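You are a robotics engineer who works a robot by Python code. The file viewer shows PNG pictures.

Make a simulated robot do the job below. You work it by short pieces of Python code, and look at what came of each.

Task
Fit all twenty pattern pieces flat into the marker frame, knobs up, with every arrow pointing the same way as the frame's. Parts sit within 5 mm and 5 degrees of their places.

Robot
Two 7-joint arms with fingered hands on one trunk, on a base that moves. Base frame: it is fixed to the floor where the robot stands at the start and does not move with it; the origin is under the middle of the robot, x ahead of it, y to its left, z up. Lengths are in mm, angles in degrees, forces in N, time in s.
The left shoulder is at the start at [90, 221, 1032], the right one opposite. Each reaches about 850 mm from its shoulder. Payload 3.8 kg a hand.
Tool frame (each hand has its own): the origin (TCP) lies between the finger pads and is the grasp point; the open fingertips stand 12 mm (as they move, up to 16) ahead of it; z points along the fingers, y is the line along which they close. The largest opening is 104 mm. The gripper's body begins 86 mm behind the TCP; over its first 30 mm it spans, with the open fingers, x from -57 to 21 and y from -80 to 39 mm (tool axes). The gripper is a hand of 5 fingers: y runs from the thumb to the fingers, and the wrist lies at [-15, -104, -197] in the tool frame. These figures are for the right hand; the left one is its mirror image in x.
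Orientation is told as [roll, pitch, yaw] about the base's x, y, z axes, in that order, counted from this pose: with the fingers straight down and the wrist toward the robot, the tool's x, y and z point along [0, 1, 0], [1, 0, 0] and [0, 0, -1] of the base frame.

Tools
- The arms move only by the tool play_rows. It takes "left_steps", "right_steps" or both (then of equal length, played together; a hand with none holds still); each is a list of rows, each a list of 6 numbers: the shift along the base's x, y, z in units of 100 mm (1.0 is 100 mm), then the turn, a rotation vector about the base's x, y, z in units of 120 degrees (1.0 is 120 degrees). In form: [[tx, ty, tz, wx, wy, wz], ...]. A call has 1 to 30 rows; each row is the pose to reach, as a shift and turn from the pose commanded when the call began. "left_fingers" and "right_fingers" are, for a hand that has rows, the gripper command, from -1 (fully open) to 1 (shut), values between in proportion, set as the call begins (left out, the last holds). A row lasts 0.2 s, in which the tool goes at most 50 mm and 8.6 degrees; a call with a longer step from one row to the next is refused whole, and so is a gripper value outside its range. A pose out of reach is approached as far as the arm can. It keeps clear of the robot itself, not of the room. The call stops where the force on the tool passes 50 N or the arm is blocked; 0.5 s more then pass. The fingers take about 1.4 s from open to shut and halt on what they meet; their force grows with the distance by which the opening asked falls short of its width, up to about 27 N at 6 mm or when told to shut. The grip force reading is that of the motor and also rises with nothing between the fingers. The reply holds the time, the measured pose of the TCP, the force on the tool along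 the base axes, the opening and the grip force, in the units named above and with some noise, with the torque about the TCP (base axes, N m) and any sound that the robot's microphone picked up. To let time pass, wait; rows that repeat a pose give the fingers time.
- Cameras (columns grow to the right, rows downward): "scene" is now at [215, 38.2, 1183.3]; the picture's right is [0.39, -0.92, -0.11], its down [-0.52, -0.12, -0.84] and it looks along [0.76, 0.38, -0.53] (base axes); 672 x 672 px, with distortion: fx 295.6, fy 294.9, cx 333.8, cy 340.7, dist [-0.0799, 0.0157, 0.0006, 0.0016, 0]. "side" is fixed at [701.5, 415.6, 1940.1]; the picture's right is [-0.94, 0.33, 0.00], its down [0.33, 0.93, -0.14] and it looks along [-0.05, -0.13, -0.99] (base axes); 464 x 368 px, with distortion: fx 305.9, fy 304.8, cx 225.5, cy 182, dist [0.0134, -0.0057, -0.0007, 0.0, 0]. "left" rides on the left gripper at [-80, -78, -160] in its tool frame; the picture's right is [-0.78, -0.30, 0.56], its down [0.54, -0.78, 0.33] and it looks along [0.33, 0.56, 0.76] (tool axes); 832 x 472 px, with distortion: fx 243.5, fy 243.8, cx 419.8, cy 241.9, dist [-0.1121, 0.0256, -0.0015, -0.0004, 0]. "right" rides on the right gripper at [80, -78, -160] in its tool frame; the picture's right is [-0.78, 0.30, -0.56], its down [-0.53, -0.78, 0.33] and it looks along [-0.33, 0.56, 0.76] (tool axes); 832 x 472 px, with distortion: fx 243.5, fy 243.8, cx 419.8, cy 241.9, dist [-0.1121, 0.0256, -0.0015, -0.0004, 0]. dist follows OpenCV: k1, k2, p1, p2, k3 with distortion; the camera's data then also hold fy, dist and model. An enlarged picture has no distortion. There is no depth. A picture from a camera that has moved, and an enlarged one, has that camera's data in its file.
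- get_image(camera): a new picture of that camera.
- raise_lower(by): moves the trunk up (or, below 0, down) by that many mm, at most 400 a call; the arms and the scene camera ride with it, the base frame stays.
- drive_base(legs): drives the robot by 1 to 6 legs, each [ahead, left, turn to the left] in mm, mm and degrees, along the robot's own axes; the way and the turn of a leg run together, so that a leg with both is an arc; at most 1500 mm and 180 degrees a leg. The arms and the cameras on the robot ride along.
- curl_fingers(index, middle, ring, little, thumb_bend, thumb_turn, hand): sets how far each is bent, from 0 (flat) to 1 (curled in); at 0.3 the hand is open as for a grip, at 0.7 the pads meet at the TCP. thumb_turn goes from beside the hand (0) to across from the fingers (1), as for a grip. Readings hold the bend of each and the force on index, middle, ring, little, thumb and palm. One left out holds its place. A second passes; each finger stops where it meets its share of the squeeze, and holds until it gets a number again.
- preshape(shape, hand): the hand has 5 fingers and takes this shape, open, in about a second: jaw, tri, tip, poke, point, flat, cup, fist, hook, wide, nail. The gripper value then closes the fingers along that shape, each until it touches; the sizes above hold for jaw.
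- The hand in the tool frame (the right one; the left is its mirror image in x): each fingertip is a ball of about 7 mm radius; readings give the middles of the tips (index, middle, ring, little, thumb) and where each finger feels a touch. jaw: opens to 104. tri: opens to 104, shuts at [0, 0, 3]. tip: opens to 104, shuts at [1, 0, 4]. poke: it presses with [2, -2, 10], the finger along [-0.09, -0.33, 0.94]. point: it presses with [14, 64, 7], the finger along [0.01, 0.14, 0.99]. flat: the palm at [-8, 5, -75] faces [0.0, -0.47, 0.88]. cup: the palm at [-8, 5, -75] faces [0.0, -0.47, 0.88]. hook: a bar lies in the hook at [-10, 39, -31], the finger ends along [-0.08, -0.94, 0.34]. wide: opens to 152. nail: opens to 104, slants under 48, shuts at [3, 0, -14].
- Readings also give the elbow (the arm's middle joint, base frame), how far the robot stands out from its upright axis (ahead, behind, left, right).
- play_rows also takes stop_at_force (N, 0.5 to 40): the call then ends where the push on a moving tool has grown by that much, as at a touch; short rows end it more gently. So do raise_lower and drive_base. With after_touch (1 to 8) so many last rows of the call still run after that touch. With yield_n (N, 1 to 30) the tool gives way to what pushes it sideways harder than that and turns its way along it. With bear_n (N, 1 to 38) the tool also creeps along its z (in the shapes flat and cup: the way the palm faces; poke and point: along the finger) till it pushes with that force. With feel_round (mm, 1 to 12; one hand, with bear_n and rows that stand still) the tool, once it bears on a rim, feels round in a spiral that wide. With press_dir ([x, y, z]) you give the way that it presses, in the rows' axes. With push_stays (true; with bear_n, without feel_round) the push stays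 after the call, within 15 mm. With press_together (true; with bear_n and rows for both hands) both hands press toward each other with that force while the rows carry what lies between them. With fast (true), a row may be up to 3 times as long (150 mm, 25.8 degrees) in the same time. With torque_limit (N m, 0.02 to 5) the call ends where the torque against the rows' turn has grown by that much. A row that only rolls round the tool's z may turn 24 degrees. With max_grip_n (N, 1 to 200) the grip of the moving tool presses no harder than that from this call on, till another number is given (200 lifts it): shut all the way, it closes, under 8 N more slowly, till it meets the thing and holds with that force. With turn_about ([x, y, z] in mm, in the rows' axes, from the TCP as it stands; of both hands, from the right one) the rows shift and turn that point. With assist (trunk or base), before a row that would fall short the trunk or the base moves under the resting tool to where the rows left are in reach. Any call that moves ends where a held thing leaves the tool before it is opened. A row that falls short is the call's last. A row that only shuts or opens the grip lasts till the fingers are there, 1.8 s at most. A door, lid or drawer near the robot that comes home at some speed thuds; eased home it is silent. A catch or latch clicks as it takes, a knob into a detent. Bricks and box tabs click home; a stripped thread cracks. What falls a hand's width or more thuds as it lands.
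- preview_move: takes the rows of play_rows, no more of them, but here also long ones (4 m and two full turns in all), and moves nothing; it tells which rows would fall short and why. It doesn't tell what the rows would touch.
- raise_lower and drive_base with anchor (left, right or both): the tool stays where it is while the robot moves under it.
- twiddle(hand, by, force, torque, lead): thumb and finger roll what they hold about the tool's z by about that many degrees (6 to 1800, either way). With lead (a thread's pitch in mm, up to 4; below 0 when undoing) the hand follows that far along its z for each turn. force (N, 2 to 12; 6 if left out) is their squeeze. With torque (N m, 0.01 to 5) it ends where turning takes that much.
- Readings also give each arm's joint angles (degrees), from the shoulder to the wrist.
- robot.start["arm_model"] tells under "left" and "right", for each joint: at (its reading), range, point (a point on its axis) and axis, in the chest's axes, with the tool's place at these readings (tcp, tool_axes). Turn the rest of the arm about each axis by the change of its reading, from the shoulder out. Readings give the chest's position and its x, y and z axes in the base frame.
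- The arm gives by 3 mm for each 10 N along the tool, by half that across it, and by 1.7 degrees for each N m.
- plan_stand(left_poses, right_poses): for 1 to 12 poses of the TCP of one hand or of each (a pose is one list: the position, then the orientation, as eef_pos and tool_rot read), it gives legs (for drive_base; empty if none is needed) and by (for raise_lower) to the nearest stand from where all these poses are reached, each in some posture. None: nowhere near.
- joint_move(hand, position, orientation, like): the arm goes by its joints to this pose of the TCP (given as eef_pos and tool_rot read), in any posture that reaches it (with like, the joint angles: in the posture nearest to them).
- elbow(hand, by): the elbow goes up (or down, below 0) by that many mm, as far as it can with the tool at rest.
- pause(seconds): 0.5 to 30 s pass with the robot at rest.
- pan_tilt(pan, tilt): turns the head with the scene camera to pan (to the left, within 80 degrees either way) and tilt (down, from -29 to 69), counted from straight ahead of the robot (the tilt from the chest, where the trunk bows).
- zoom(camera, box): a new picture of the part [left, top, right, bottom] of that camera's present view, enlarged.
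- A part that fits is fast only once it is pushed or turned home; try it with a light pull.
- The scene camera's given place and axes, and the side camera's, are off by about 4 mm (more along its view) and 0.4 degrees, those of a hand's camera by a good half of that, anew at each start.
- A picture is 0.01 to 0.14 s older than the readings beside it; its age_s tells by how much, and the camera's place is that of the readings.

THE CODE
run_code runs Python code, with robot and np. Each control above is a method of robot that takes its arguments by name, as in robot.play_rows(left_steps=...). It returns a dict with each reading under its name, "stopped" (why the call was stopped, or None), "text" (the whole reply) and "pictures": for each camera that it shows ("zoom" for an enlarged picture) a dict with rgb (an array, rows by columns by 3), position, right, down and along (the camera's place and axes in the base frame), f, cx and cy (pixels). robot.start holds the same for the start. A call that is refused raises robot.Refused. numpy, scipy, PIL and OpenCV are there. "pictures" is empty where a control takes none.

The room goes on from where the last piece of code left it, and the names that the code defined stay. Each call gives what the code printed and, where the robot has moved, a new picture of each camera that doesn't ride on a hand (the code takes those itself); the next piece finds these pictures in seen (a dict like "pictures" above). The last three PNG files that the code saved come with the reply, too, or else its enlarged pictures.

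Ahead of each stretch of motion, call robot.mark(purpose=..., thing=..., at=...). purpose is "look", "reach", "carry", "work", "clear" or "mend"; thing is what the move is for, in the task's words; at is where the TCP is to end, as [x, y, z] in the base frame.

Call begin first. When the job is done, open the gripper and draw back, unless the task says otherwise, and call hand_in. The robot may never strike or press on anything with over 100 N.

Request:
begin()

```text
The code runs in /workdir/runs/start0.
time_s: 0.0
left_eef_pos: [333.8, 492.9, 1084.3]
left_tool_rot: [0.0, 0.0, 0.1]
left_contact_force: [0.2, -0.7, 1.0]
left_ft_torque: [0.01, 0.02, 0.0]
left_gripper_width: 103.7
left_gripper_force: 0.2
left_shape: jaw
left_bend: [0.3, 0.3, 0.3, 0.3, 0.3, 0.97]
left_finger forces: [0.0, 0.0, 0.1, 0.1, 0.0, 0.1]
left_fingertips: [[-5.5, 57.1, 3.3], [10.6, 59.7, 4.3], [27.5, 60.1, -0.5], [42.6, 57.3, -19.4], [-0.3, -59.2, 1.8]]
left_joint angles: [-6.0, 75.7, 84.3, 109.9, 91.3, -115.2, 6.2]
left_elbow: [75.7, 510.4, 993.1]
right_eef_pos: [456.6, 84.2, 1007.0]
right_tool_rot: [0.0, 0.0, 0.0]
right_contact_force: [0.1, -0.6, 0.6]
right_ft_torque: [0.02, -0.01, -0.03]
right_gripper_width: 103.8
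right_gripper_force: 0.0
right_shape: jaw
right_bend: [0.3, 0.3, 0.3, 0.3, 0.3, 0.97]
right_finger forces: [0.1, 0.0, 0.0, 0.0, 0.1, 0.0]
right_fingertips: [[6.4, 57.9, 2.2], [-10.5, 57.9, 4.4], [-27.5, 58.5, 0.5], [-43.1, 56.9, -19.1], [-0.5, -59.2, 2.4]]
right_joint angles: [113.2, 7.9, -66.6, 104.8, -116.6, 113.4, -95.0]
right_elbow: [376.4, -231.9, 1078.5]
trunk travel left (down, up): [-125.0, 331.0]
robot x, y, heading: [-2.2, 1.0, 0.0]
stands out: [532.0, 318.0, 564.0, 300.0]
chest position: [52.7, 0.5, 1042.9]
chest axes: [[0.9593, 0.0, -0.2825], [0.0, 1.0, -0.0002], [0.2825, 0.0001, 0.9593]]
head pan, tilt: [23.7, 16.8]
at 0 s; pictures: scene, side
```

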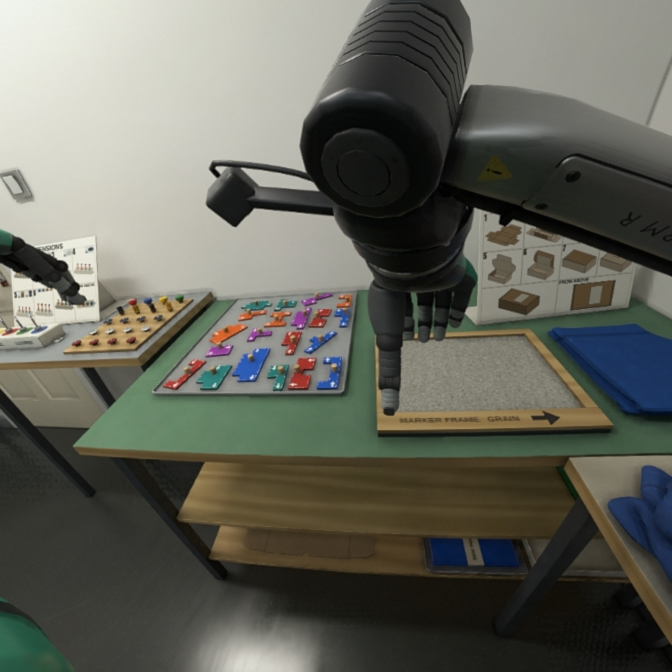

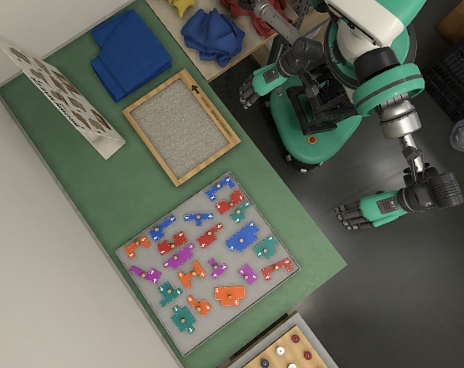

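```python
import numpy as np, cv2, json
from PIL import Image
print(robot.start.keys())
for k,v in robot.start.items():
    if k not in ('pictures','text'): print(k, v)
for k,p in robot.start['pictures'].items():
    print(k,{a:(b if a!='rgb' else b.shape) for a,b in p.items()})
z1=robot.zoom(camera='side',box=[105,160,305,360])
z2=robot.zoom(camera='side',box=[110,55,250,195])
z3=robot.zoom(camera='scene',box=[140,230,380,470])
for z in (z1,z2,z3):
    print({a:(b if a!='rgb' else b.shape) for a,b in z['pictures']['zoom'].items()})
```

```text
dict_keys(['stopped', 'text', 'time_s', 'left_eef_pos', 'left_tool_rot', 'left_contact_force', 'left_ft_torque', 'left_gripper_width', 'left_gripper_force', 'left_shape', 'left_bend', 'left_finger forces', 'left_fingertips', 'left_joint angles', 'left_elbow', 'right_eef_pos', 'right_tool_rot', 'right_contact_force', 'right_ft_torque', 'right_gripper_width', 'right_gripper_force', 'right_shape', 'right_bend', 'right_finger forces', 'right_fingertips', 'right_joint angles', 'right_elbow', 'trunk travel left (down, up)', 'robot x, y, heading', 'stands out', 'chest position', 'chest axes', 'head pan, tilt', 'pictures', 'arm_model'])
stopped None
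time_s 0.0
left_eef_pos [333.8, 492.9, 1084.3]
left_tool_rot [0.0, 0.0, 0.1]
left_contact_force [0.2, -0.7, 1.0]
left_ft_torque [0.01, 0.02, 0.0]
left_gripper_width 103.7
left_gripper_force 0.2
left_shape jaw
left_bend [0.3, 0.3, 0.3, 0.3, 0.3, 0.97]
left_finger forces [0.0, 0.0, 0.1, 0.1, 0.0, 0.1]
left_fingertips [[-5.5, 57.1, 3.3], [10.6, 59.7, 4.3], [27.5, 60.1, -0.5], [42.6, 57.3, -19.4], [-0.3, -59.2, 1.8]]
left_joint angles [-6.0, 75.7, 84.3, 109.9, 91.3, -115.2, 6.2]
left_elbow [75.7, 510.4, 993.1]
right_eef_pos [456.6, 84.2, 1007.0]
right_tool_rot [0.0, 0.0, 0.0]
right_contact_force [0.1, -0.6, 0.6]
right_ft_torque [0.02, -0.01, -0.03]
right_gripper_width 103.8
right_gripper_force 0.0
right_shape jaw
right_bend [0.3, 0.3, 0.3, 0.3, 0.3, 0.97]
right_finger forces [0.1, 0.0, 0.0, 0.0, 0.1, 0.0]
right_fingertips [[6.4, 57.9, 2.2], [-10.5, 57.9, 4.4], [-27.5, 58.5, 0.5], [-43.1, 56.9, -19.1], [-0.5, -59.2, 2.4]]
right_joint angles [113.2, 7.9, -66.6, 104.8, -116.6, 113.4, -95.0]
right_elbow [376.4, -231.9, 1078.5]
trunk travel left (down, up) [-125.0, 331.0]
robot x, y, heading [-2.2, 1.0, 0.0]
stands out [532.0, 318.0, 564.0, 300.0]
chest position [52.7, 0.5, 1042.9]
chest axes [[0.9593, 0.0, -0.2825], [0.0, 1.0, -0.0002], [0.2825, 0.0001, 0.9593]]
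head pan, tilt [23.7, 16.8]
arm_model {'left': {'at': [-5.95, 75.69, 84.34, 109.89, 91.29, -115.17, 6.23], 'range': [[-66.0, 170.0], [-23.0, 147.0], [-147.0, 147.0], [2.0, 144.0], [-164.0, 164.0], [-115.0, 115.0], [-172.0, 172.0]], 'point': [[39.7, 151.9, 0.2], [39.7, 220.9, 0.2], [37.4, 305.8, -21.3], [38.0, 511.2, -43.4], [59.7, 530.3, 61.7], [103.2, 508.3, 279.4], [147.3, 508.2, 246.6]], 'axis': [[0.0, -1.0, -0.0001], [0.9946, 0.0001, -0.1034], [0.0256, -0.969, 0.2456], [0.9799, -0.0243, -0.198], [-0.1948, 0.0986, -0.9759], [-0.0654, -0.994, -0.0874], [-0.8029, 0.0004, 0.5961]], 'slides': [False, False, False, False, False, False, False], 'tcp': [259.1, 493.2, 119.6], 'tool_axes': [[0.0007, 1.0, 0.0003], [0.9593, -0.0007, 0.2825], [0.2825, 0.0001, -0.9593]]}, 'right': {'at': [113.17, 7.9, -66.64, 104.8, -116.57, 113.4, -94.98], 'range': [[-66.0, 170.0], [-23.0, 147.0], [-147.0, 147.0], [2.0, 144.0], [-164.0, 164.0], [-115.0, 115.0], [-172.0, 172.0]], 'point': [[39.7, -152.2, 0.2], [39.7, -221.3, 0.2], [119.4, -233.3, 34.3], [304.4, -234.5, 126.3], [301.6, -135.6, 172.2], [241.1, 68.3, 239.3], [285.3, 68.3, 206.5]], 'axis': [[0.0, -1.0, -0.0001], [0.3937, 0.0002, -0.9192], [0.9105, -0.1375, 0.3899], [-0.4115, -0.3929, 0.8224], [-0.2713, 0.9142, 0.301], [-0.5941, 0.087, -0.7997], [0.8027, 0.0002, -0.5964]], 'slides': [False, False, False, False, False, False, False], 'tcp': [397.0, 83.3, 79.5], 'tool_axes': [[-0.0001, 1.0, 0.0003], [0.9594, 0.0, 0.2822], [0.2822, 0.0003, -0.9594]]}}
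scene {'position': array([ 215. ,   38.2, 1183.3]), 'right': array([ 0.3858, -0.9156, -0.1135]), 'down': array([-0.5246, -0.1165, -0.8434]), 'along': array([ 0.7589,  0.3849, -0.5252]), 'f': 295.6, 'cx': 333.8, 'cy': 340.7, 'fy': 294.9, 'dist': array([-0.0799,  0.0157,  0.0006,  0.0016,  0.    ]), 'model': 'radial', 'age_s': 0.113, 'rgb': (672, 672, 3)}
right {'position': array([ 377.8,  164. , 1166.8]), 'right': array([ 0.2955, -0.7768,  0.5561]), 'down': array([-0.7781, -0.5334, -0.3317]), 'along': array([ 0.5543, -0.3348, -0.7621]), 'f': 243.5, 'cx': 419.8, 'cy': 241.9, 'fy': 243.8, 'dist': array([-0.1121,  0.0256, -0.0015, -0.0004,  0.    ]), 'model': 'radial', 'age_s': 0.095, 'rgb': (472, 832, 3)}
left {'position': array([ 255.9,  413. , 1242.9]), 'right': array([-0.2963, -0.7759, -0.5569]), 'down': array([-0.777 ,  0.5349, -0.3319]), 'along': array([ 0.5554,  0.3343, -0.7614]), 'f': 243.5, 'cx': 419.8, 'cy': 241.9, 'fy': 243.8, 'dist': array([-0.1121,  0.0256, -0.0015, -0.0004,  0.    ]), 'model': 'radial', 'age_s': 0.096, 'rgb': (472, 832, 3)}
side {'position': array([ 701.5,  415.6, 1940.1]), 'right': array([-0.9423,  0.3347,  0.    ]), 'down': array([ 0.3316,  0.9335, -0.1363]), 'along': array([-0.0456, -0.1285, -0.9907]), 'f': 305.9, 'cx': 225.5, 'cy': 182.0, 'fy': 304.8, 'dist': array([ 0.0134, -0.0057, -0.0007,  0.    ,  0.    ]), 'model': 'radial', 'age_s': 0.11, 'rgb': (368, 464, 3)}
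{'position': array([ 701.5,  415.6, 1940.1]), 'right': array([-0.9423,  0.3347,  0.    ]), 'down': array([ 0.3316,  0.9335, -0.1363]), 'along': array([-0.0456, -0.1285, -0.9907]), 'f': 571.0, 'cx': 270.1, 'cy': 41.1, 'age_s': 0.11, 'rgb': (374, 464, 3)}
{'position': array([ 701.5,  415.6, 1940.1]), 'right': array([-0.9423,  0.3347,  0.    ]), 'down': array([ 0.3316,  0.9335, -0.1363]), 'along': array([-0.0456, -0.1285, -0.9907]), 'f': 815.9, 'cx': 353.0, 'cy': 338.9, 'age_s': 0.11, 'rgb': (374, 464, 3)}
{'position': array([ 215. ,   38.2, 1183.3]), 'right': array([ 0.3858, -0.9156, -0.1135]), 'down': array([-0.5246, -0.1165, -0.8434]), 'along': array([ 0.7589,  0.3849, -0.5252]), 'f': 786.0, 'cx': 545.0, 'cy': 309.7, 'age_s': 0.113, 'rgb': (672, 672, 3)}
at 0 s; pictures: 002_zoom.png, 003_zoom.png, 004_zoom.png
```

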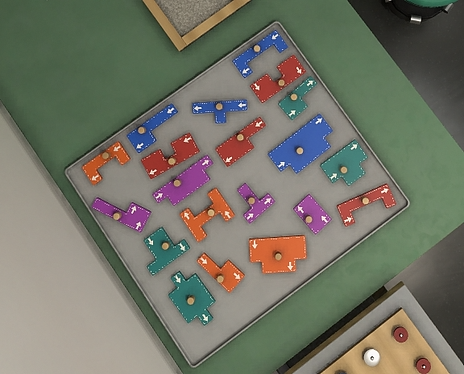

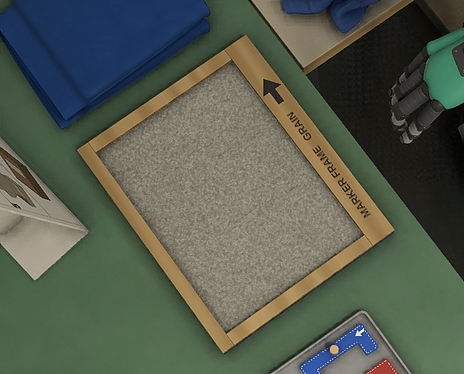

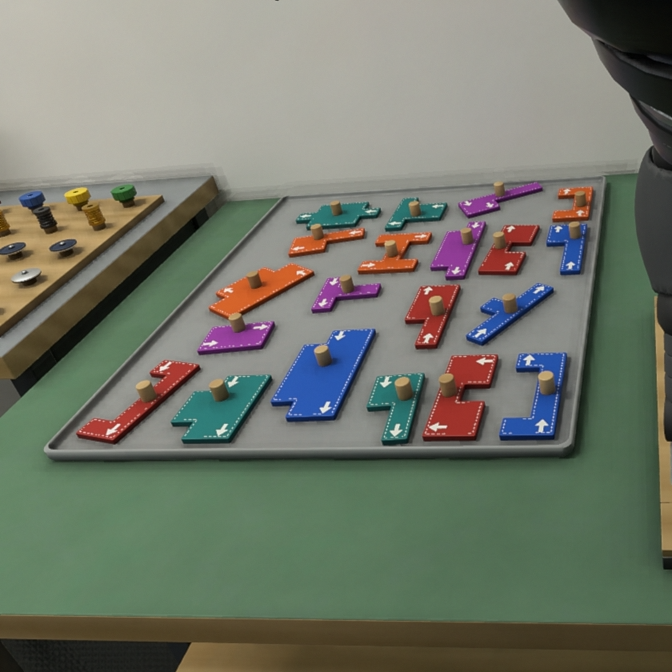

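```python
import os
print(os.getcwd())
def cam_ray(p,u,v):
    u=np.atleast_1d(np.array(u,float)); v=np.atleast_1d(np.array(v,float))
    fy=p.get('fy',p['f'])
    if 'dist' in p and p['dist'] is not None:
        K=np.array([[p['f'],0,p['cx']],[0,fy,p['cy']],[0,0,1]])
        pts=np.stack([u,v],-1).reshape(-1,1,2)
        xy=cv2.undistortPointsIter(pts,K,np.array(p['dist'],float),None,None,(cv2.TERM_CRITERIA_COUNT|cv2.TERM_CRITERIA_EPS,50,1e-9)).reshape(-1,2)
        x,y=xy[:,0],xy[:,1]
    else:
        x=(u-p['cx'])/p['f']; y=(v-p['cy'])/fy
    d=x[:,None]*np.array(p['right'])+y[:,None]*np.array(p['down'])+np.array(p['along'])
    return d
def px2plane(p,u,v,z):
    d=cam_ray(p,u,v); o=np.array(p['position'],float)
    t=(z-o[2])/d[:,2]
    return o+d*t[:,None]
def proj(p,P):
    P=np.atleast_2d(np.array(P,float))-np.array(p['position'])
    R=np.array([p['right'],p['down'],p['along']],float)
    c=P@np.linalg.inv(R)
    x=c[:,0]/c[:,2]; y=c[:,1]/c[:,2]
    fy=p.get('fy',p['f'])
    if 'dist' in p and p['dist'] is not None:
        k1,k2,p1,p2,k3=p['dist']
        r2=x*x+y*y; rad=1+k1*r2+k2*r2*r2+k3*r2**3
        xd=x*rad+2*p1*x*y+p2*(r2+2*x*x); yd=y*rad+p1*(r2+2*y*y)+2*p2*x*y
        x,y=xd,yd
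    return np.stack([x*p['f']+p['cx'],y*fy+p['cy']],-1)
def tri(obs):
    A=np.zeros((3,3)); b=np.zeros(3)
    for p,u,v in obs:
        d=cam_ray(p,u,v)[0]; d/=np.linalg.norm(d)
        M=np.eye(3)-np.outer(d,d); A+=M; b+=M@np.array(p['position'])
    X=np.linalg.solve(A,b)
    res=[]
    for p,u,v in obs:
        d=cam_ray(p,u,v)[0]; d/=np.linalg.norm(d); w=X-np.array(p['position'])
        res.append(np.linalg.norm(w-d*(w@d)))
    return X,res
def save(img,name):
    Image.fromarray(np.ascontiguousarray(img).astype(np.uint8)).save(name)
Z1=z1['pictures']['zoom'];Z2=z2['pictures']['zoom'];Z3=z3['pictures']['zoom']
S0=robot.start['pictures']
# tray corners
print(tri([(Z1,409,203),(Z3,45,450)]))
print(tri([(Z1,277,20),(Z3,572,450)]))
print(tri([(Z1,65,169),(Z3,606,178)]))
print(tri([(Z1,192,367),(Z3,284,197)]))
# knob tops
print(tri([(Z1,257,49),(Z3,547,375)]))
print(tri([(Z1,366,202),(Z3,143,384)]))
print(tri([(Z1,190,300),(Z3,336,204)]))
print(tri([(Z1,104,156),(Z3,581,195)]))
# frame corners
print(tri([(Z2,394,231),(S0['scene'],377,431)]))
print(tri([(Z2,245,35),(S0['scene'],612,427)]))
print(tri([(Z2,78,149),(S0['scene'],530,329)]))
```

```text
/workdir/runs/start0
(array([495.36121111, 662.11188464, 783.44231998]), [np.float64(3.4672180610018204), np.float64(3.4672180610018217)])
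(array([618.26965673, 231.91358557, 781.59933696]), [np.float64(3.6219914540096463), np.float64(3.6219914540096636)])
(array([1115.39699387,  375.21997042,  781.91991939]), [np.float64(5.09271896834292), np.float64(5.092718968343147)])
(array([993.60640836, 808.71429565, 780.60457097]), [np.float64(5.44819889472263), np.float64(5.448198894722658)])
(array([677.86733584, 276.2402892 , 799.83222727]), [np.float64(2.6081367440089123), np.float64(2.608136744008872)])
(array([576.96972649, 628.85834997, 798.27407891]), [np.float64(2.526630411635286), np.float64(2.5266304116353746)])
(array([956.11212527, 688.61893431, 795.67621815]), [np.float64(4.6693779403791185), np.float64(4.6693779403788)])
(array([1030.94399798,  377.21914848,  795.58573269]), [np.float64(4.922869805929885), np.float64(4.922869805929836)])
(array([538.10571654, 140.52585962, 789.25769526]), [np.float64(3.444070927693881), np.float64(3.4440709276938013)])
(array([ 647.46473451, -217.4741099 ,  787.89697013]), [np.float64(4.366556476153713), np.float64(4.366556476153504)])
(array([ 933.88270823, -128.39054651,  794.05549446]), [np.float64(3.653771479303056), np.float64(3.6537714793029243)])
at 0 s; pictures: none, as the robot has not moved
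```

```python
def ztiles(camera,x0,y0,x1,y1,w,h,sx,sy):
    T=[]
    ys=np.arange(y0,y1-h+sy,sy); xs=np.arange(x0,x1-w+sx,sx)
    for y in ys:
        for x in xs:
            z=robot.zoom(camera=camera,box=[int(x),int(y),int(x+w),int(y+h)])['pictures']['zoom']
            T.append(z)
    return T
T0=ztiles('side',110,165,305,360,72,58,62,46)
print(len(T0),[ (t['f'],t['rgb'].shape) for t in T0[:3]])
TF0=ztiles('side',115,62,245,192,72,58,58,36)
print(len(TF0))
```

```text
12 [(1965.1, (374, 464, 3)), (1965.1, (374, 464, 3)), (1965.1, (374, 464, 3))]
6
at 0 s; pictures: 020_zoom.png, 021_zoom.png, 022_zoom.png
```

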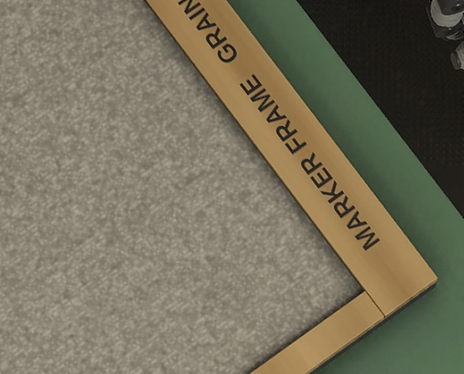

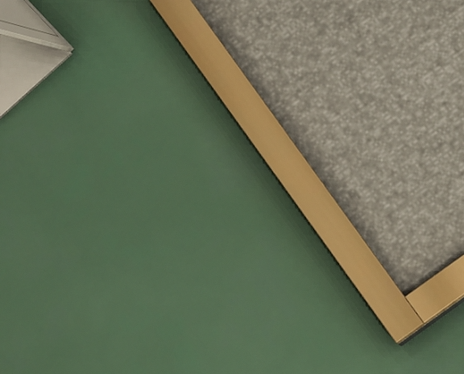

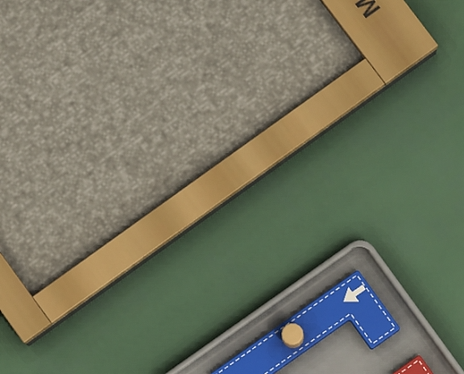

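```python
def ortho(tiles,origin,ang,W,H,res,z,ret_mask=False):
    # image: right = (sin a,-cos a), up=(cos a, sin a); origin = centre
    a=np.radians(ang); U=np.array([np.sin(a),-np.cos(a)]); V=np.array([np.cos(a),np.sin(a)])
    nx,ny=int(round(W/res)),int(round(H/res))
    uu,vv=np.meshgrid((np.arange(nx)-(nx-1)/2)*res,-(np.arange(ny)-(ny-1)/2)*res)
    P=np.zeros((ny*nx,3)); P[:,:2]=np.array(origin[:2])+uu.reshape(-1,1)*U+vv.reshape(-1,1)*V; P[:,2]=z
    acc=np.zeros((ny,nx,3)); ws=np.zeros((ny,nx))
    for t in tiles:
        q=proj(t,P).reshape(ny,nx,2).astype(np.float32)
        h,w=t['rgb'].shape[:2]
        front=((P-np.array(t['position']))@np.array(t['along'])>0).reshape(ny,nx)
        wt=np.clip(np.minimum(np.minimum(q[...,0],w-1-q[...,0]),np.minimum(q[...,1],h-1-q[...,1])),0,30)*front
        if wt.max()<=0: continue
        im=cv2.remap(t['rgb'],q[...,0],q[...,1],cv2.INTER_CUBIC,borderMode=cv2.BORDER_REPLICATE).astype(float)
        acc+=im*wt[...,None]; ws+=wt
    out=np.clip(acc/np.maximum(ws,1e-6)[...,None],0,255).astype(np.uint8)
    return (out,ws>0) if ret_mask else out
O=ortho(T0,[805,520],16.5,500,570,0.45,782)
save(O,'tray.png')
OF=ortho(TF0,[738,-5],16.9,440,360,0.45,788)
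save(OF,'frame.png')
```

```text
at 0 s; pictures: tray.png, frame.png
```

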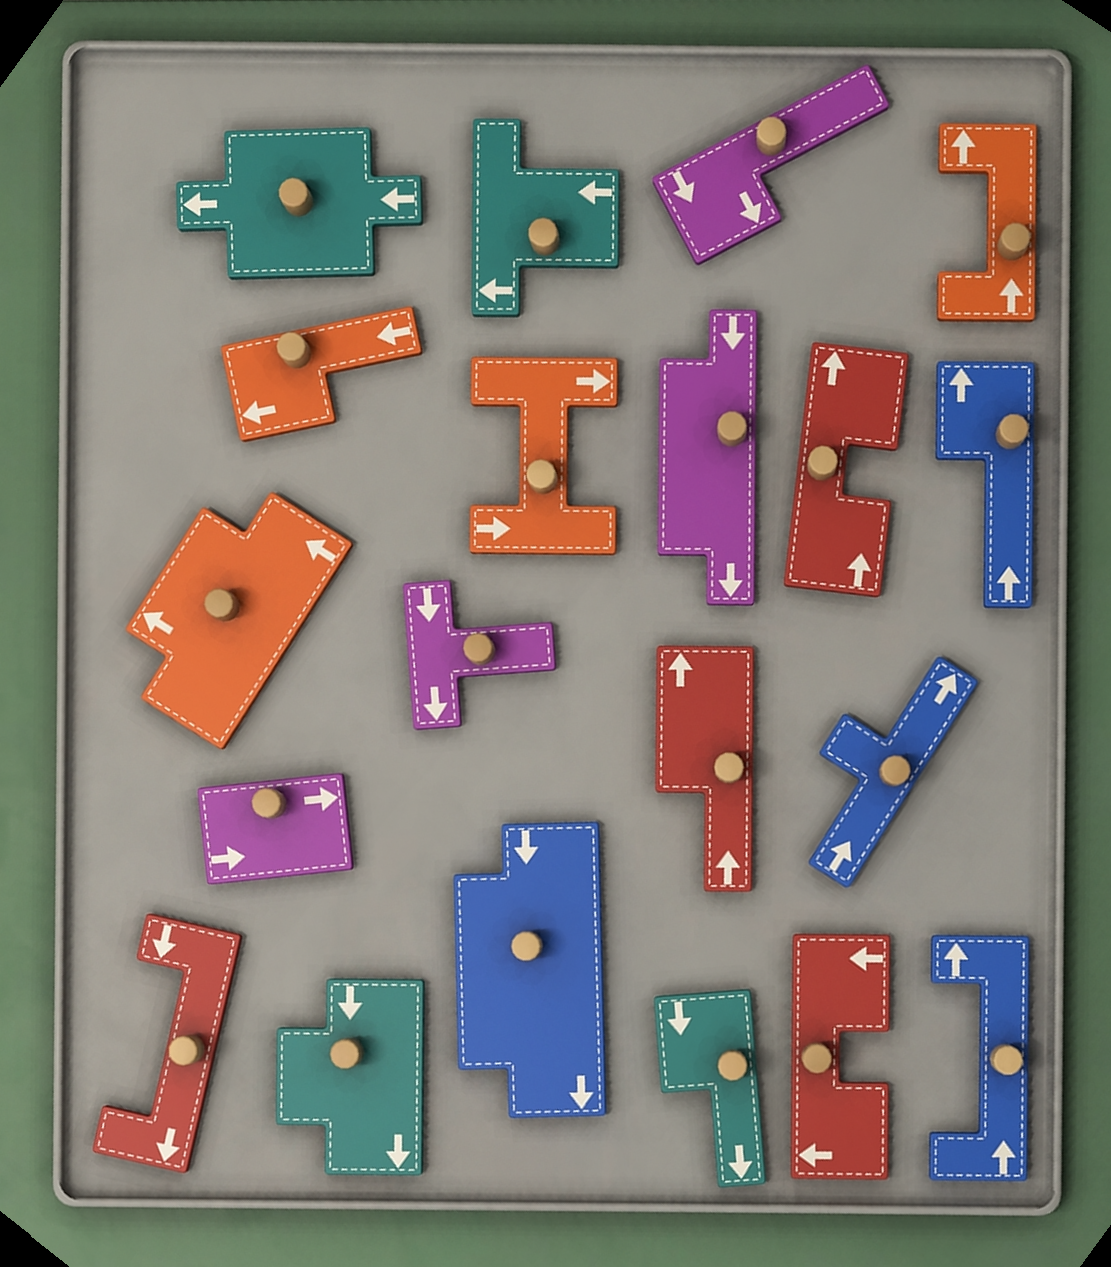

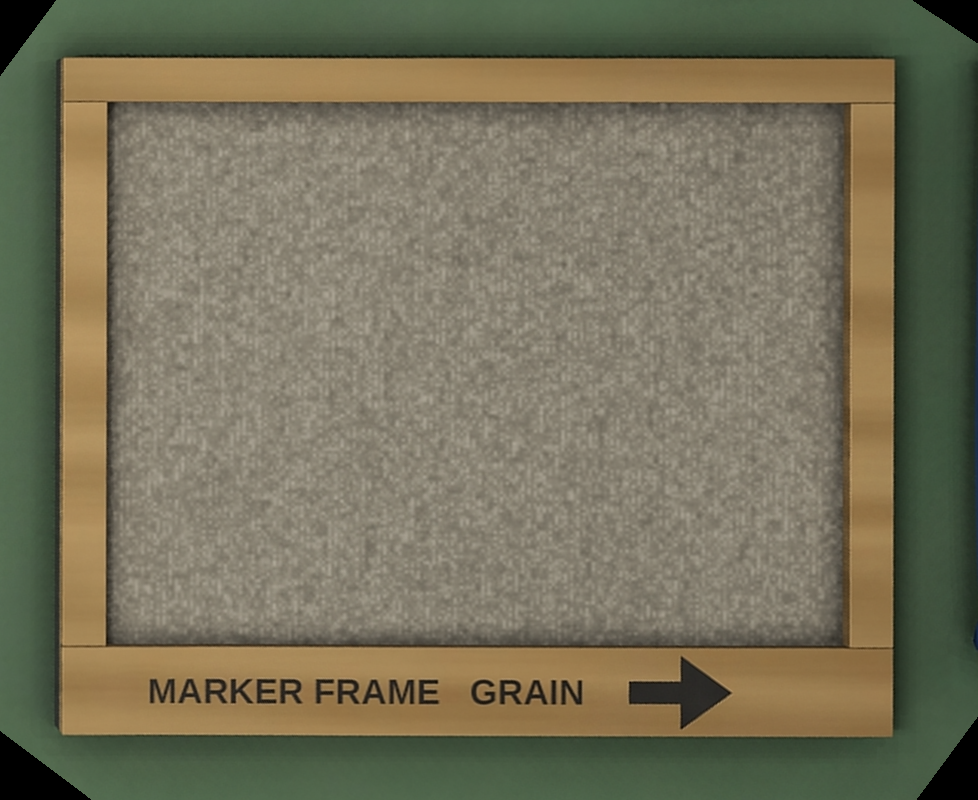

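```python
raw={
1:('teal',['.###.','#####','.###.'],'L'),
2:('teal',['#..','###','###','#..'],'L'),
3:('purple',['#####','##...'],'D'),
4:('orange',['##','.#','.#','##'],'U'),
5:('orange',['####','##..'],'L'),
6:('orange',['###','.#.','.#.','###'],'R'),
7:('purple',['.#','##','##','##','##','.#'],'D'),
8:('red',['##','##','#.','##','##'],'U'),
9:('blue',['##','##','.#','.#','.#'],'U'),
10:('orange',['.###.','#####','#####'],'U'),
11:('purple',['#..','###','#..'],'D'),
12:('red',['##','##','##','.#','.#'],'U'),
13:('blue',['.#','.#','##','.#','.#'],'U'),
14:('purple',['###','###'],'R'),
15:('blue',['.##','###','###','###','###','.##'],'D'),
16:('red',['##','.#','.#','.#','##'],'D'),
17:('teal',['.##','###','###','.##'],'D'),
18:('teal',['##','##','.#','.#'],'D'),
19:('red',['##','##','#.','##','##'],'L'),
20:('blue',['##','.#','.#','.#','##'],'U'),
}
shape={}
for k,(c,rows,d) in raw.items():
    A=np.array([[ch=='#' for ch in r] for r in rows])
    A=np.rot90(A,{'R':0,'U':-1,'L':2,'D':1}[d])
    shape[k]=A
print(sum(a.sum() for a in shape.values()))
NR,NC=11,15
def solve():
    Y={}
    for k,A in shape.items():
        cells=np.argwhere(A)
        for r in range(NR-A.shape[0]+1):
            for c in range(NC-A.shape[1]+1):
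                Y[(k,r,c)]=[('p',k)]+[(int(r+a),int(c+b)) for a,b in cells]
    X={}
    for r,cols in Y.items():
        for c in cols: X.setdefault(c,set()).add(r)
    sols=[]; cnt=[0]
    def select(r):
        cols=[]
        for j in Y[r]:
            for i in X[j]:
                for k in Y[i]:
                    if k!=j: X[k].remove(i)
            cols.append(X.pop(j))
        return cols
    def deselect(r,cols):
        for j in reversed(Y[r]):
            X[j]=cols.pop()
            for i in X[j]:
                for k in Y[i]:
                    if k!=j: X[k].add(i)
    import time; t0=time.time()
    def rec(sol):
        cnt[0]+=1
        if time.time()-t0>50: return
        if not X: sols.append(list(sol)); return
        c=min(X,key=lambda c:len(X[c]))
        for r in list(X[c]):
            sol.append(r); cols=select(r); rec(sol); deselect(r,cols); sol.pop()
    rec([])
    print(cnt,time.time()-t0)
    return sols
sols=solve()
print(len(sols))
for s in sols[:6]:
    G=np.zeros((NR,NC),int)
    for k,r,c in s:
        A=shape[k]; G[r:r+A.shape[0],c:c+A.shape[1]]+=A*k
    print('\n'.join(' '.join('%2d'%x for x in row) for row in G)); print()
```

```text
165
[39801] 50.06958866119385
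0
at 0 s; pictures: none, as the robot has not moved
```

```python
import shutil,time
print(shutil.which('gcc'),shutil.which('cc'),shutil.which('g++'),os.cpu_count())
try:
    import numba; print('numba')
except Exception as e: print(e)
for k,A in shape.items():
    print(k); print('\n'.join(''.join('#' if x else '.' for x in r) for r in A))
from scipy.optimize import milp, LinearConstraint, Bounds
import scipy.sparse as sp
opts=[];rows=[];cols=[]
for k,A in shape.items():
    cells=np.argwhere(A)
    for r in range(NR-A.shape[0]+1):
        for c in range(NC-A.shape[1]+1):
            j=len(opts); opts.append((k,r,c))
            rows.append(165+k-1); cols.append(j)
            for a,b in cells: rows.append((r+a)*NC+c+b); cols.append(j)
M=sp.csr_matrix((np.ones(len(rows)),(rows,cols)))
t0=time.time()
res=milp(np.zeros(len(opts)),constraints=LinearConstraint(M,1,1),integrality=np.ones(len(opts)),bounds=Bounds(0,1),options={'time_limit':60})
print(res.status,res.message,time.time()-t0)
def show(s):
    G=np.zeros((NR,NC),int)
    for k,r,c in s:
        A=shape[k]; G[r:r+A.shape[0],c:c+A.shape[1]]+=A*k
    print('\n'.join(' '.join('%2d'%x for x in row) for row in G)); print()
    return G
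if res.x is not None:
    sol=[opts[j] for j in np.where(res.x>.5)[0]]; show(sol)
```

```text
None None None 2
No module named 'numba'
1
.###.
#####
.###.
2
..#
###
###
..#
3
#.
#.
#.
##
##
4
#..#
####
5
..##
####
6
###
.#.
.#.
###
7
######
.####.
8
#####
##.##
9
...##
#####
10
##.
###
###
###
##.
11
.#.
.#.
###
12
..###
#####
13
..#..
#####
14
###
###
15
######
######
.####.
16
#####
#...#
17
####
####
.##.
18
####
##..
19
##
##
.#
##
##
20
#...#
#####
1 Time limit reached. (HiGHS Status 13: model_status is Time limit reached; primal_status is None) 60.036683082580566
at 0 s; pictures: none, as the robot has not moved
```

```python
def vsolve(tlim=100):
    H,W=NR,NC
    ks=list(shape)
    pm={};valid={}
    for k in ks:
        A=shape[k]; cells=np.argwhere(A)
        idx=sorted((b*H+a,a,b) for a,b in cells)
        i0,a0,b0=idx[0]
        m=0
        for i,a,b in idx: m|=1<<int(i-i0)
        assert m<2**63
        pm[k]=np.uint64(m)
        v=np.zeros(H*W+1,bool)
        for p in range(H*W):
            c,r=divmod(p,H); r0=r-a0;c0=c-b0
            v[p]= r0>=0 and c0>=0 and r0+A.shape[0]<=H and c0+A.shape[1]<=W
        valid[k]=v
    # masks of top / bottom rows by pos
    top=np.zeros(H*W+1,np.uint64);bot=np.zeros(H*W+1,np.uint64);outb=np.zeros(H*W+1,np.uint64)
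    for p in range(H*W+1):
        t=b=o=0
        for i in range(64):
            if (p+i)%H==0:t|=1<<i
            if (p+i)%H==H-1:b|=1<<i
            if p+i>=H*W:o|=1<<i
        top[p]=t;bot[p]=b;outb[p]=o
    one=np.uint64(1);HH=np.uint64(H)
    sols=[];cnt=np.zeros(21,int);t0=time.time()
    def rec(pos,mask,used,hist,d):
        if time.time()-t0>tlim: return
        cnt[d]+=len(pos)
        if d==20:
            sols.extend(hist.tolist()); return
        out=[]
        for j,k in enumerate(ks):
            ok=((used>>j)&1==0)&((mask&pm[k])==0)&valid[k][pos]
            i=np.nonzero(ok)[0]
            if not len(i): continue
            m=mask[i]|pm[k]
            low=(~m)&(m+one)
            s=np.log2(low.astype(float)).astype(np.uint64)
            m=m>>s; p=pos[i]+s.astype(np.int16)
            p=np.minimum(p,H*W)
            e=~(m|outb[p])
            nb=((e>>one)&~bot[p])|((e<<one)&~top[p])|(e>>HH)|(e<<HH)
            iso=(e&~nb)&np.uint64((1<<50)-1)
            g=iso==0
            i=i[g]
            h=hist[i].copy(); h[:,d]=k
            out.append((p[g],m[g],used[i]|(1<<j),h))
        if not out: return
        P,Mk,U,Hs=[np.concatenate(x) for x in zip(*out)]
        n=200000
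        for a in range(0,len(P),n):
            rec(P[a:a+n],Mk[a:a+n],U[a:a+n],Hs[a:a+n],d+1)
    rec(np.zeros(1,np.int16),np.zeros(1,np.uint64),np.zeros(1,np.int32),np.zeros((1,20),np.int8),0)
    print(cnt,time.time()-t0)
    return sols
vs=vsolve(100)
print(len(vs))
def seq2sol(seq):
    G=np.zeros((NR,NC),int); s=[]
    for k in seq:
        p=np.argmax(G.T.reshape(-1)==0); c,r=divmod(p,NR)
        A=shape[k]; idx=sorted((b*NR+a,a,b) for a,b in np.argwhere(A)); _,a0,b0=idx[0]
        r0,c0=int(r-a0),int(c-b0); G[r0:r0+A.shape[0],c0:c0+A.shape[1]]+=A*k; s.append((k,r0,c0))
    return s
for q in vs[:8]: show(seq2sol(q))
```

```text
[    1    12   102   764  3542  6083  9808  8732 14777 22426 28461 28619
 19545 11539  6517  2803   958   277    31     1     1] 0.17556381225585938
1
10 10  7  7  7  7  7  7  8  8  8  8  8 19 19
10 10 10  7  7  7  7  4  8  8  4  8  8 19 19
10 10 10 18 18 18 18  4  4  4  4  6  6  6 19
10 10 10 18 18  9  9 11 17 17 17 17  6 19 19
10 10  9  9  9  9  9 11 17 17 17 17  6 19 19
 3 16 16 16 16 16 11 11 11 17 17  6  6  6  2
 3 16  1  1  1 16 15 15 15 15 15 15  2  2  2
 3  1  1  1  1  1 15 15 15 15 15 15  2  2  2
 3  3  1  1  1  5  5 15 15 15 15 14 14 14  2
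 3  3 13  5  5  5  5 12 12 12 20 14 14 14 20
13 13 13 13 13 12 12 12 12 12 20 20 20 20 20
at 0 s; pictures: none, as the robot has not moved
```

```python
sol=seq2sol(vs[0]); place={k:(r,c) for k,r,c in sol}; GRID=show(sol)
zb=robot.zoom(camera='side',box=[190,0,464,280])['pictures']['zoom']
save(cv2.resize(zb['rgb'],None,fx=2,fy=2,interpolation=cv2.INTER_CUBIC),'a.png')
save(S0['right']['rgb'],'b.png'); save(S0['left']['rgb'],'c.png')
print({a:(b if a!='rgb' else b.shape) for a,b in zb.items()})
print([m for m in dir(robot) if not m.startswith('_')])
```

```text
10 10  7  7  7  7  7  7  8  8  8  8  8 19 19
10 10 10  7  7  7  7  4  8  8  4  8  8 19 19
10 10 10 18 18 18 18  4  4  4  4  6  6  6 19
10 10 10 18 18  9  9 11 17 17 17 17  6 19 19
10 10  9  9  9  9  9 11 17 17 17 17  6 19 19
 3 16 16 16 16 16 11 11 11 17 17  6  6  6  2
 3 16  1  1  1 16 15 15 15 15 15 15  2  2  2
 3  1  1  1  1  1 15 15 15 15 15 15  2  2  2
 3  3  1  1  1  5  5 15 15 15 15 14 14 14  2
 3  3 13  5  5  5  5 12 12 12 20 14 14 14 20
13 13 13 13 13 12 12 12 12 12 20 20 20 20 20

{'position': array([ 701.5,  415.6, 1940.1]), 'right': array([-0.9423,  0.3347,  0.    ]), 'down': array([ 0.3316,  0.9335, -0.1363]), 'along': array([-0.0456, -0.1285, -0.9907]), 'f': 408.4, 'cx': 144.3, 'cy': 242.5, 'age_s': 0.11, 'rgb': (374, 464, 3)}
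['Refused', 'start']
at 0 s; pictures: a.png, b.png, c.png
```

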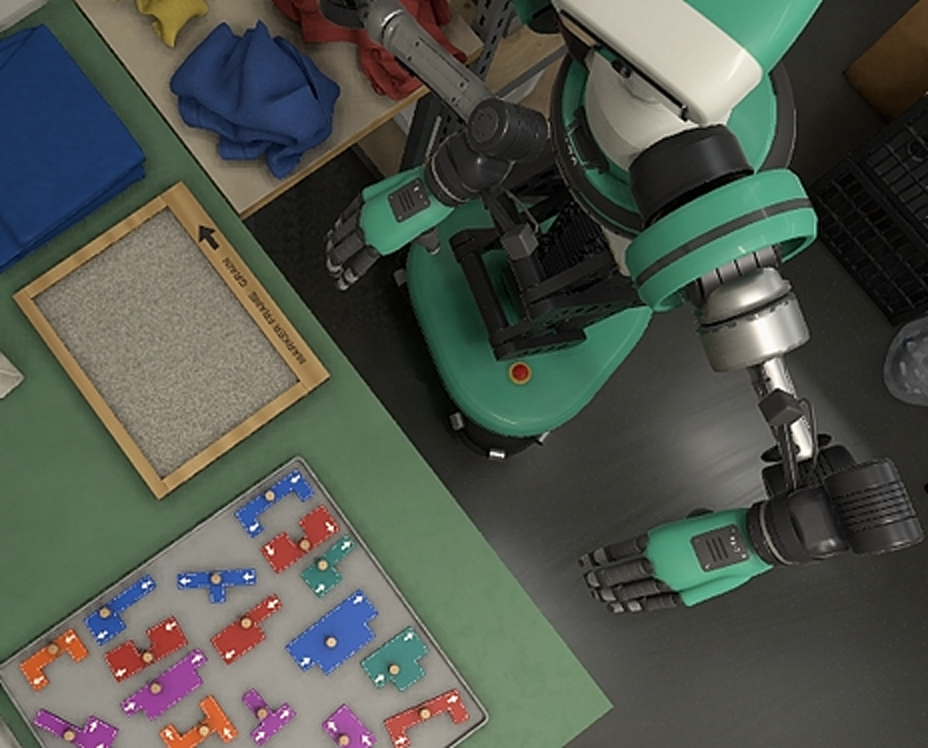

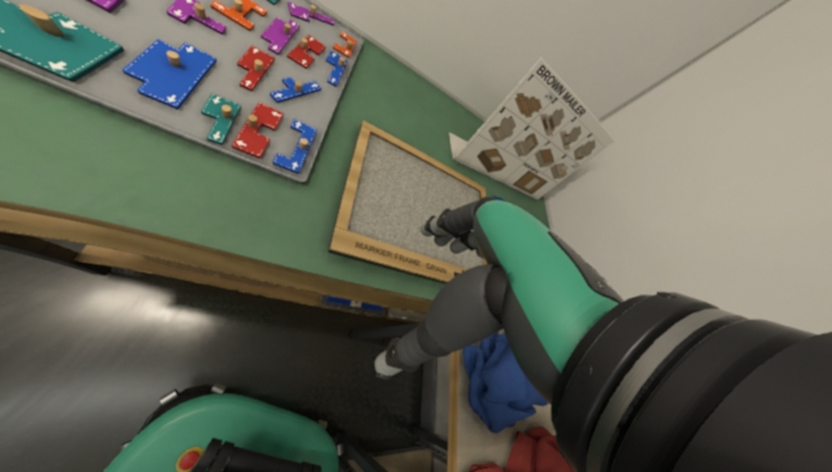

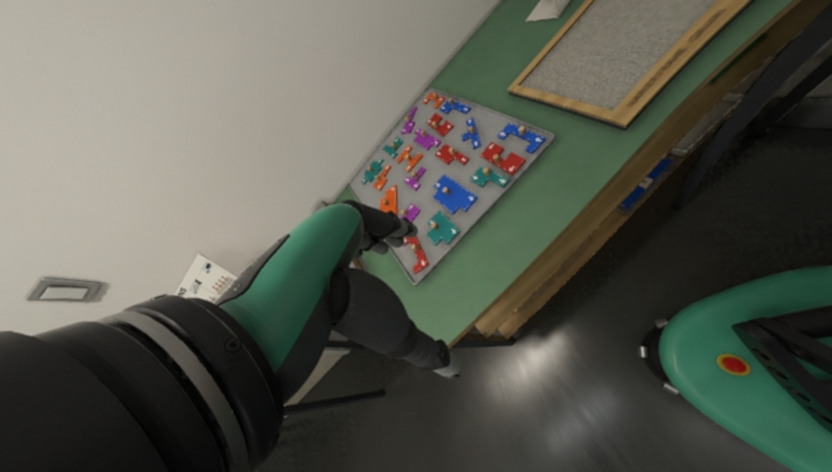

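```python
za=robot.zoom(camera='scene',box=[250,340,360,410])['pictures']['zoom']
zr=robot.zoom(camera='right',box=[190,90,330,190])['pictures']['zoom']
zc=robot.zoom(camera='scene',box=[360,360,470,450])['pictures']['zoom']
for z in (za,zr,zc): print({a:(b if a!='rgb' else b.shape) for a,b in z.items()})
```

```text
{'position': array([ 215. ,   38.2, 1183.3]), 'right': array([ 0.3858, -0.9156, -0.1135]), 'down': array([-0.5246, -0.1165, -0.8434]), 'along': array([ 0.7589,  0.3849, -0.5252]), 'f': 1788.9, 'cx': 513.0, 'cy': 125.7, 'age_s': 0.113, 'rgb': (672, 672, 3)}
{'position': array([ 377.8,  164. , 1166.8]), 'right': array([ 0.2955, -0.7768,  0.5561]), 'down': array([-0.7781, -0.5334, -0.3317]), 'along': array([ 0.5543, -0.3348, -0.7621]), 'f': 983.1, 'cx': 1122.5, 'cy': 686.5, 'age_s': 0.095, 'rgb': (474, 832, 3)}
{'position': array([ 215. ,   38.2, 1183.3]), 'right': array([ 0.3858, -0.9156, -0.1135]), 'down': array([-0.5246, -0.1165, -0.8434]), 'along': array([ 0.7589,  0.3849, -0.5252]), 'f': 1751.5, 'cx': -155.1, 'cy': -54.1, 'age_s': 0.113, 'rgb': (672, 672, 3)}
at 0 s; pictures: 024_zoom.png, 025_zoom.png, 026_zoom.png
```

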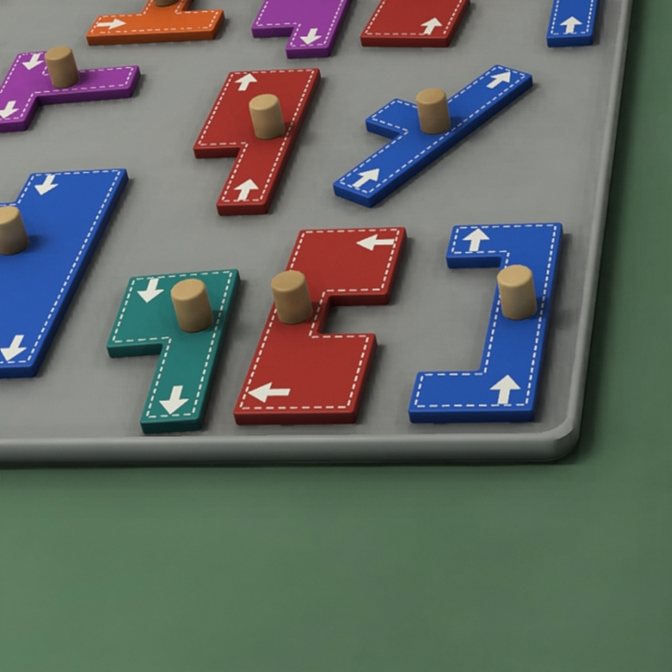

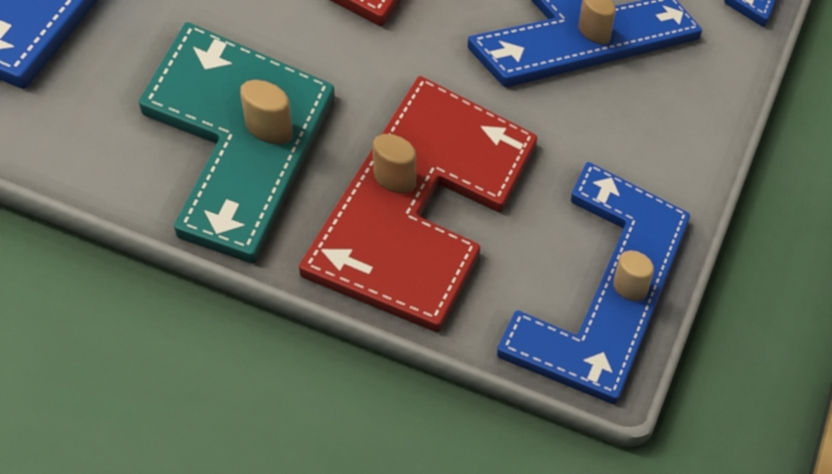

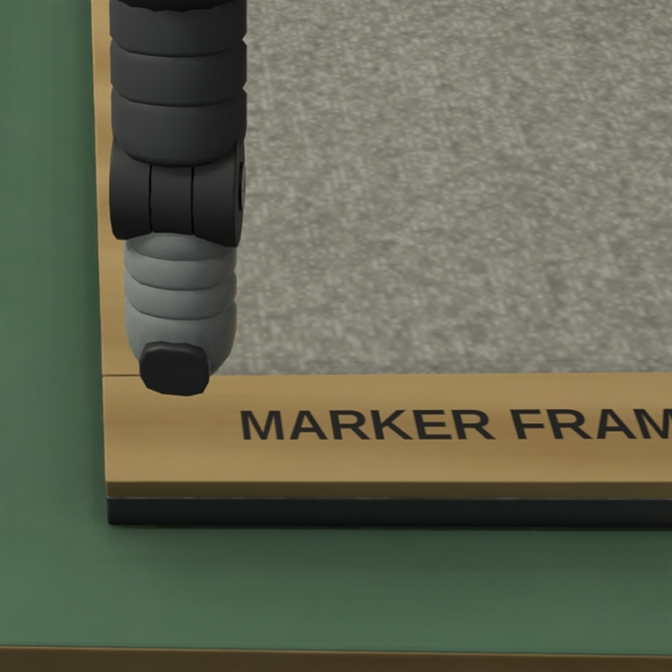

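```python
lib=r'''
import numpy as np, cv2
from scipy.spatial.transform import Rotation as Rot
from scipy.optimize import least_squares
from scipy import ndimage as ndi
def outline(A):
    # CCW polygon in cell units, X=col, Y=-row ; origin at top-left corner of bbox
    E={}
    R,C=A.shape
    def f(r,c): return 0<=r<R and 0<=c<C and A[r,c]
    for r in range(R):
        for c in range(C):
            if not A[r,c]: continue
            if not f(r+1,c): E[(c,-r-1)]=(c+1,-r-1)
            if not f(r,c+1): E[(c+1,-r-1)]=(c+1,-r)
            if not f(r-1,c): E[(c+1,-r)]=(c,-r)
            if not f(r,c-1): E[(c,-r)]=(c,-r-1)
    s=min(E); P=[s]
    while E[P[-1]]!=s: P.append(E[P[-1]])
    P=np.array(P,float); keep=[]
    for i in range(len(P)):
        a=P[i]-P[i-1]; b=P[(i+1)%len(P)]-P[i]
        if abs(a[0]*b[1]-a[1]*b[0])>0: keep.append(P[i])
    return np.array(keep)
def inset_poly(P,d):
    n=len(P); Q=[]
    for i in range(n):
        a=P[i]-P[i-1]; a=a/np.linalg.norm(a); b=P[(i+1)%n]-P[i]; b=b/np.linalg.norm(b)
        Q.append(P[i]+d*(np.array([-a[1],a[0]])+np.array([-b[1],b[0]])))
    return np.array(Q)
def R2(a):
    a=np.radians(a); return np.array([[np.cos(a),-np.sin(a)],[np.sin(a),np.cos(a)]])
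def Rz(a): return Rot.from_euler('z',a,degrees=True).as_matrix()
def camR(p):
    R=np.array([p['right'],p['down'],p['along']],float).T
    u,s,vt=np.linalg.svd(R); return u@vt
def withpose(p,R,t):
    q=dict(p); q['right'],q['down'],q['along']=R[:,0],R[:,1],R[:,2]; q['position']=np.array(t,float); return q
def corr(p,x):
    # x: 3 shift (camera axes, mm), 3 rot (camera axes, deg)
    R=camR(p); return withpose(p,R@Rot.from_rotvec(np.radians(x[3:6])).as_matrix(),np.array(p['position'])+R@x[:3])
def samp(img,q):
    return ndi.map_coordinates(img,[q[...,1],q[...,0]],order=1,mode='nearest')
'''
open('lib.py','w').write(lib); exec(lib)
TS0=ztiles('scene',150,283,362,398,110,110,100,100)
TR0=ztiles('right',0,0,370,185,138,78,116,54)
TL0=ztiles('left',345,85,560,285,138,78,80,62)
print(len(TS0),len(TR0),len(TL0))
for T in (TS0,TR0,TL0):
    print([ (t['f'],tuple(t['position']),tuple(t['along'])) for t in T[:3]])
save(np.zeros((4,4,3)),'a.png')
```

```text
6 9 6
[(1703.6, (np.float64(215.0), np.float64(38.2), np.float64(1183.3)), (np.float64(0.7589), np.float64(0.3849), np.float64(-0.5252))), (1784.6, (np.float64(215.0), np.float64(38.2), np.float64(1183.3)), (np.float64(0.7589), np.float64(0.3849), np.float64(-0.5252))), (1774.3, (np.float64(215.0), np.float64(38.2), np.float64(1183.3)), (np.float64(0.7589), np.float64(0.3849), np.float64(-0.5252)))]
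[(1180.0, (np.float64(377.8), np.float64(164.0), np.float64(1166.8)), (np.float64(0.5543), np.float64(-0.3348), np.float64(-0.7621))), (1235.8, (np.float64(377.8), np.float64(164.0), np.float64(1166.8)), (np.float64(0.5543), np.float64(-0.3348), np.float64(-0.7621))), (1145.0, (np.float64(377.8), np.float64(164.0), np.float64(1166.8)), (np.float64(0.5543), np.float64(-0.3348), np.float64(-0.7621)))]
[(1346.0, (np.float64(255.9), np.float64(413.0), np.float64(1242.9)), (np.float64(0.5554), np.float64(0.3343), np.float64(-0.7614))), (1280.0, (np.float64(255.9), np.float64(413.0), np.float64(1242.9)), (np.float64(0.5554), np.float64(0.3343), np.float64(-0.7614))), (1431.4, (np.float64(255.9), np.float64(413.0), np.float64(1242.9)), (np.float64(0.5554), np.float64(0.3343), np.float64(-0.7614)))]
at 0 s; pictures: none, as the robot has not moved
```

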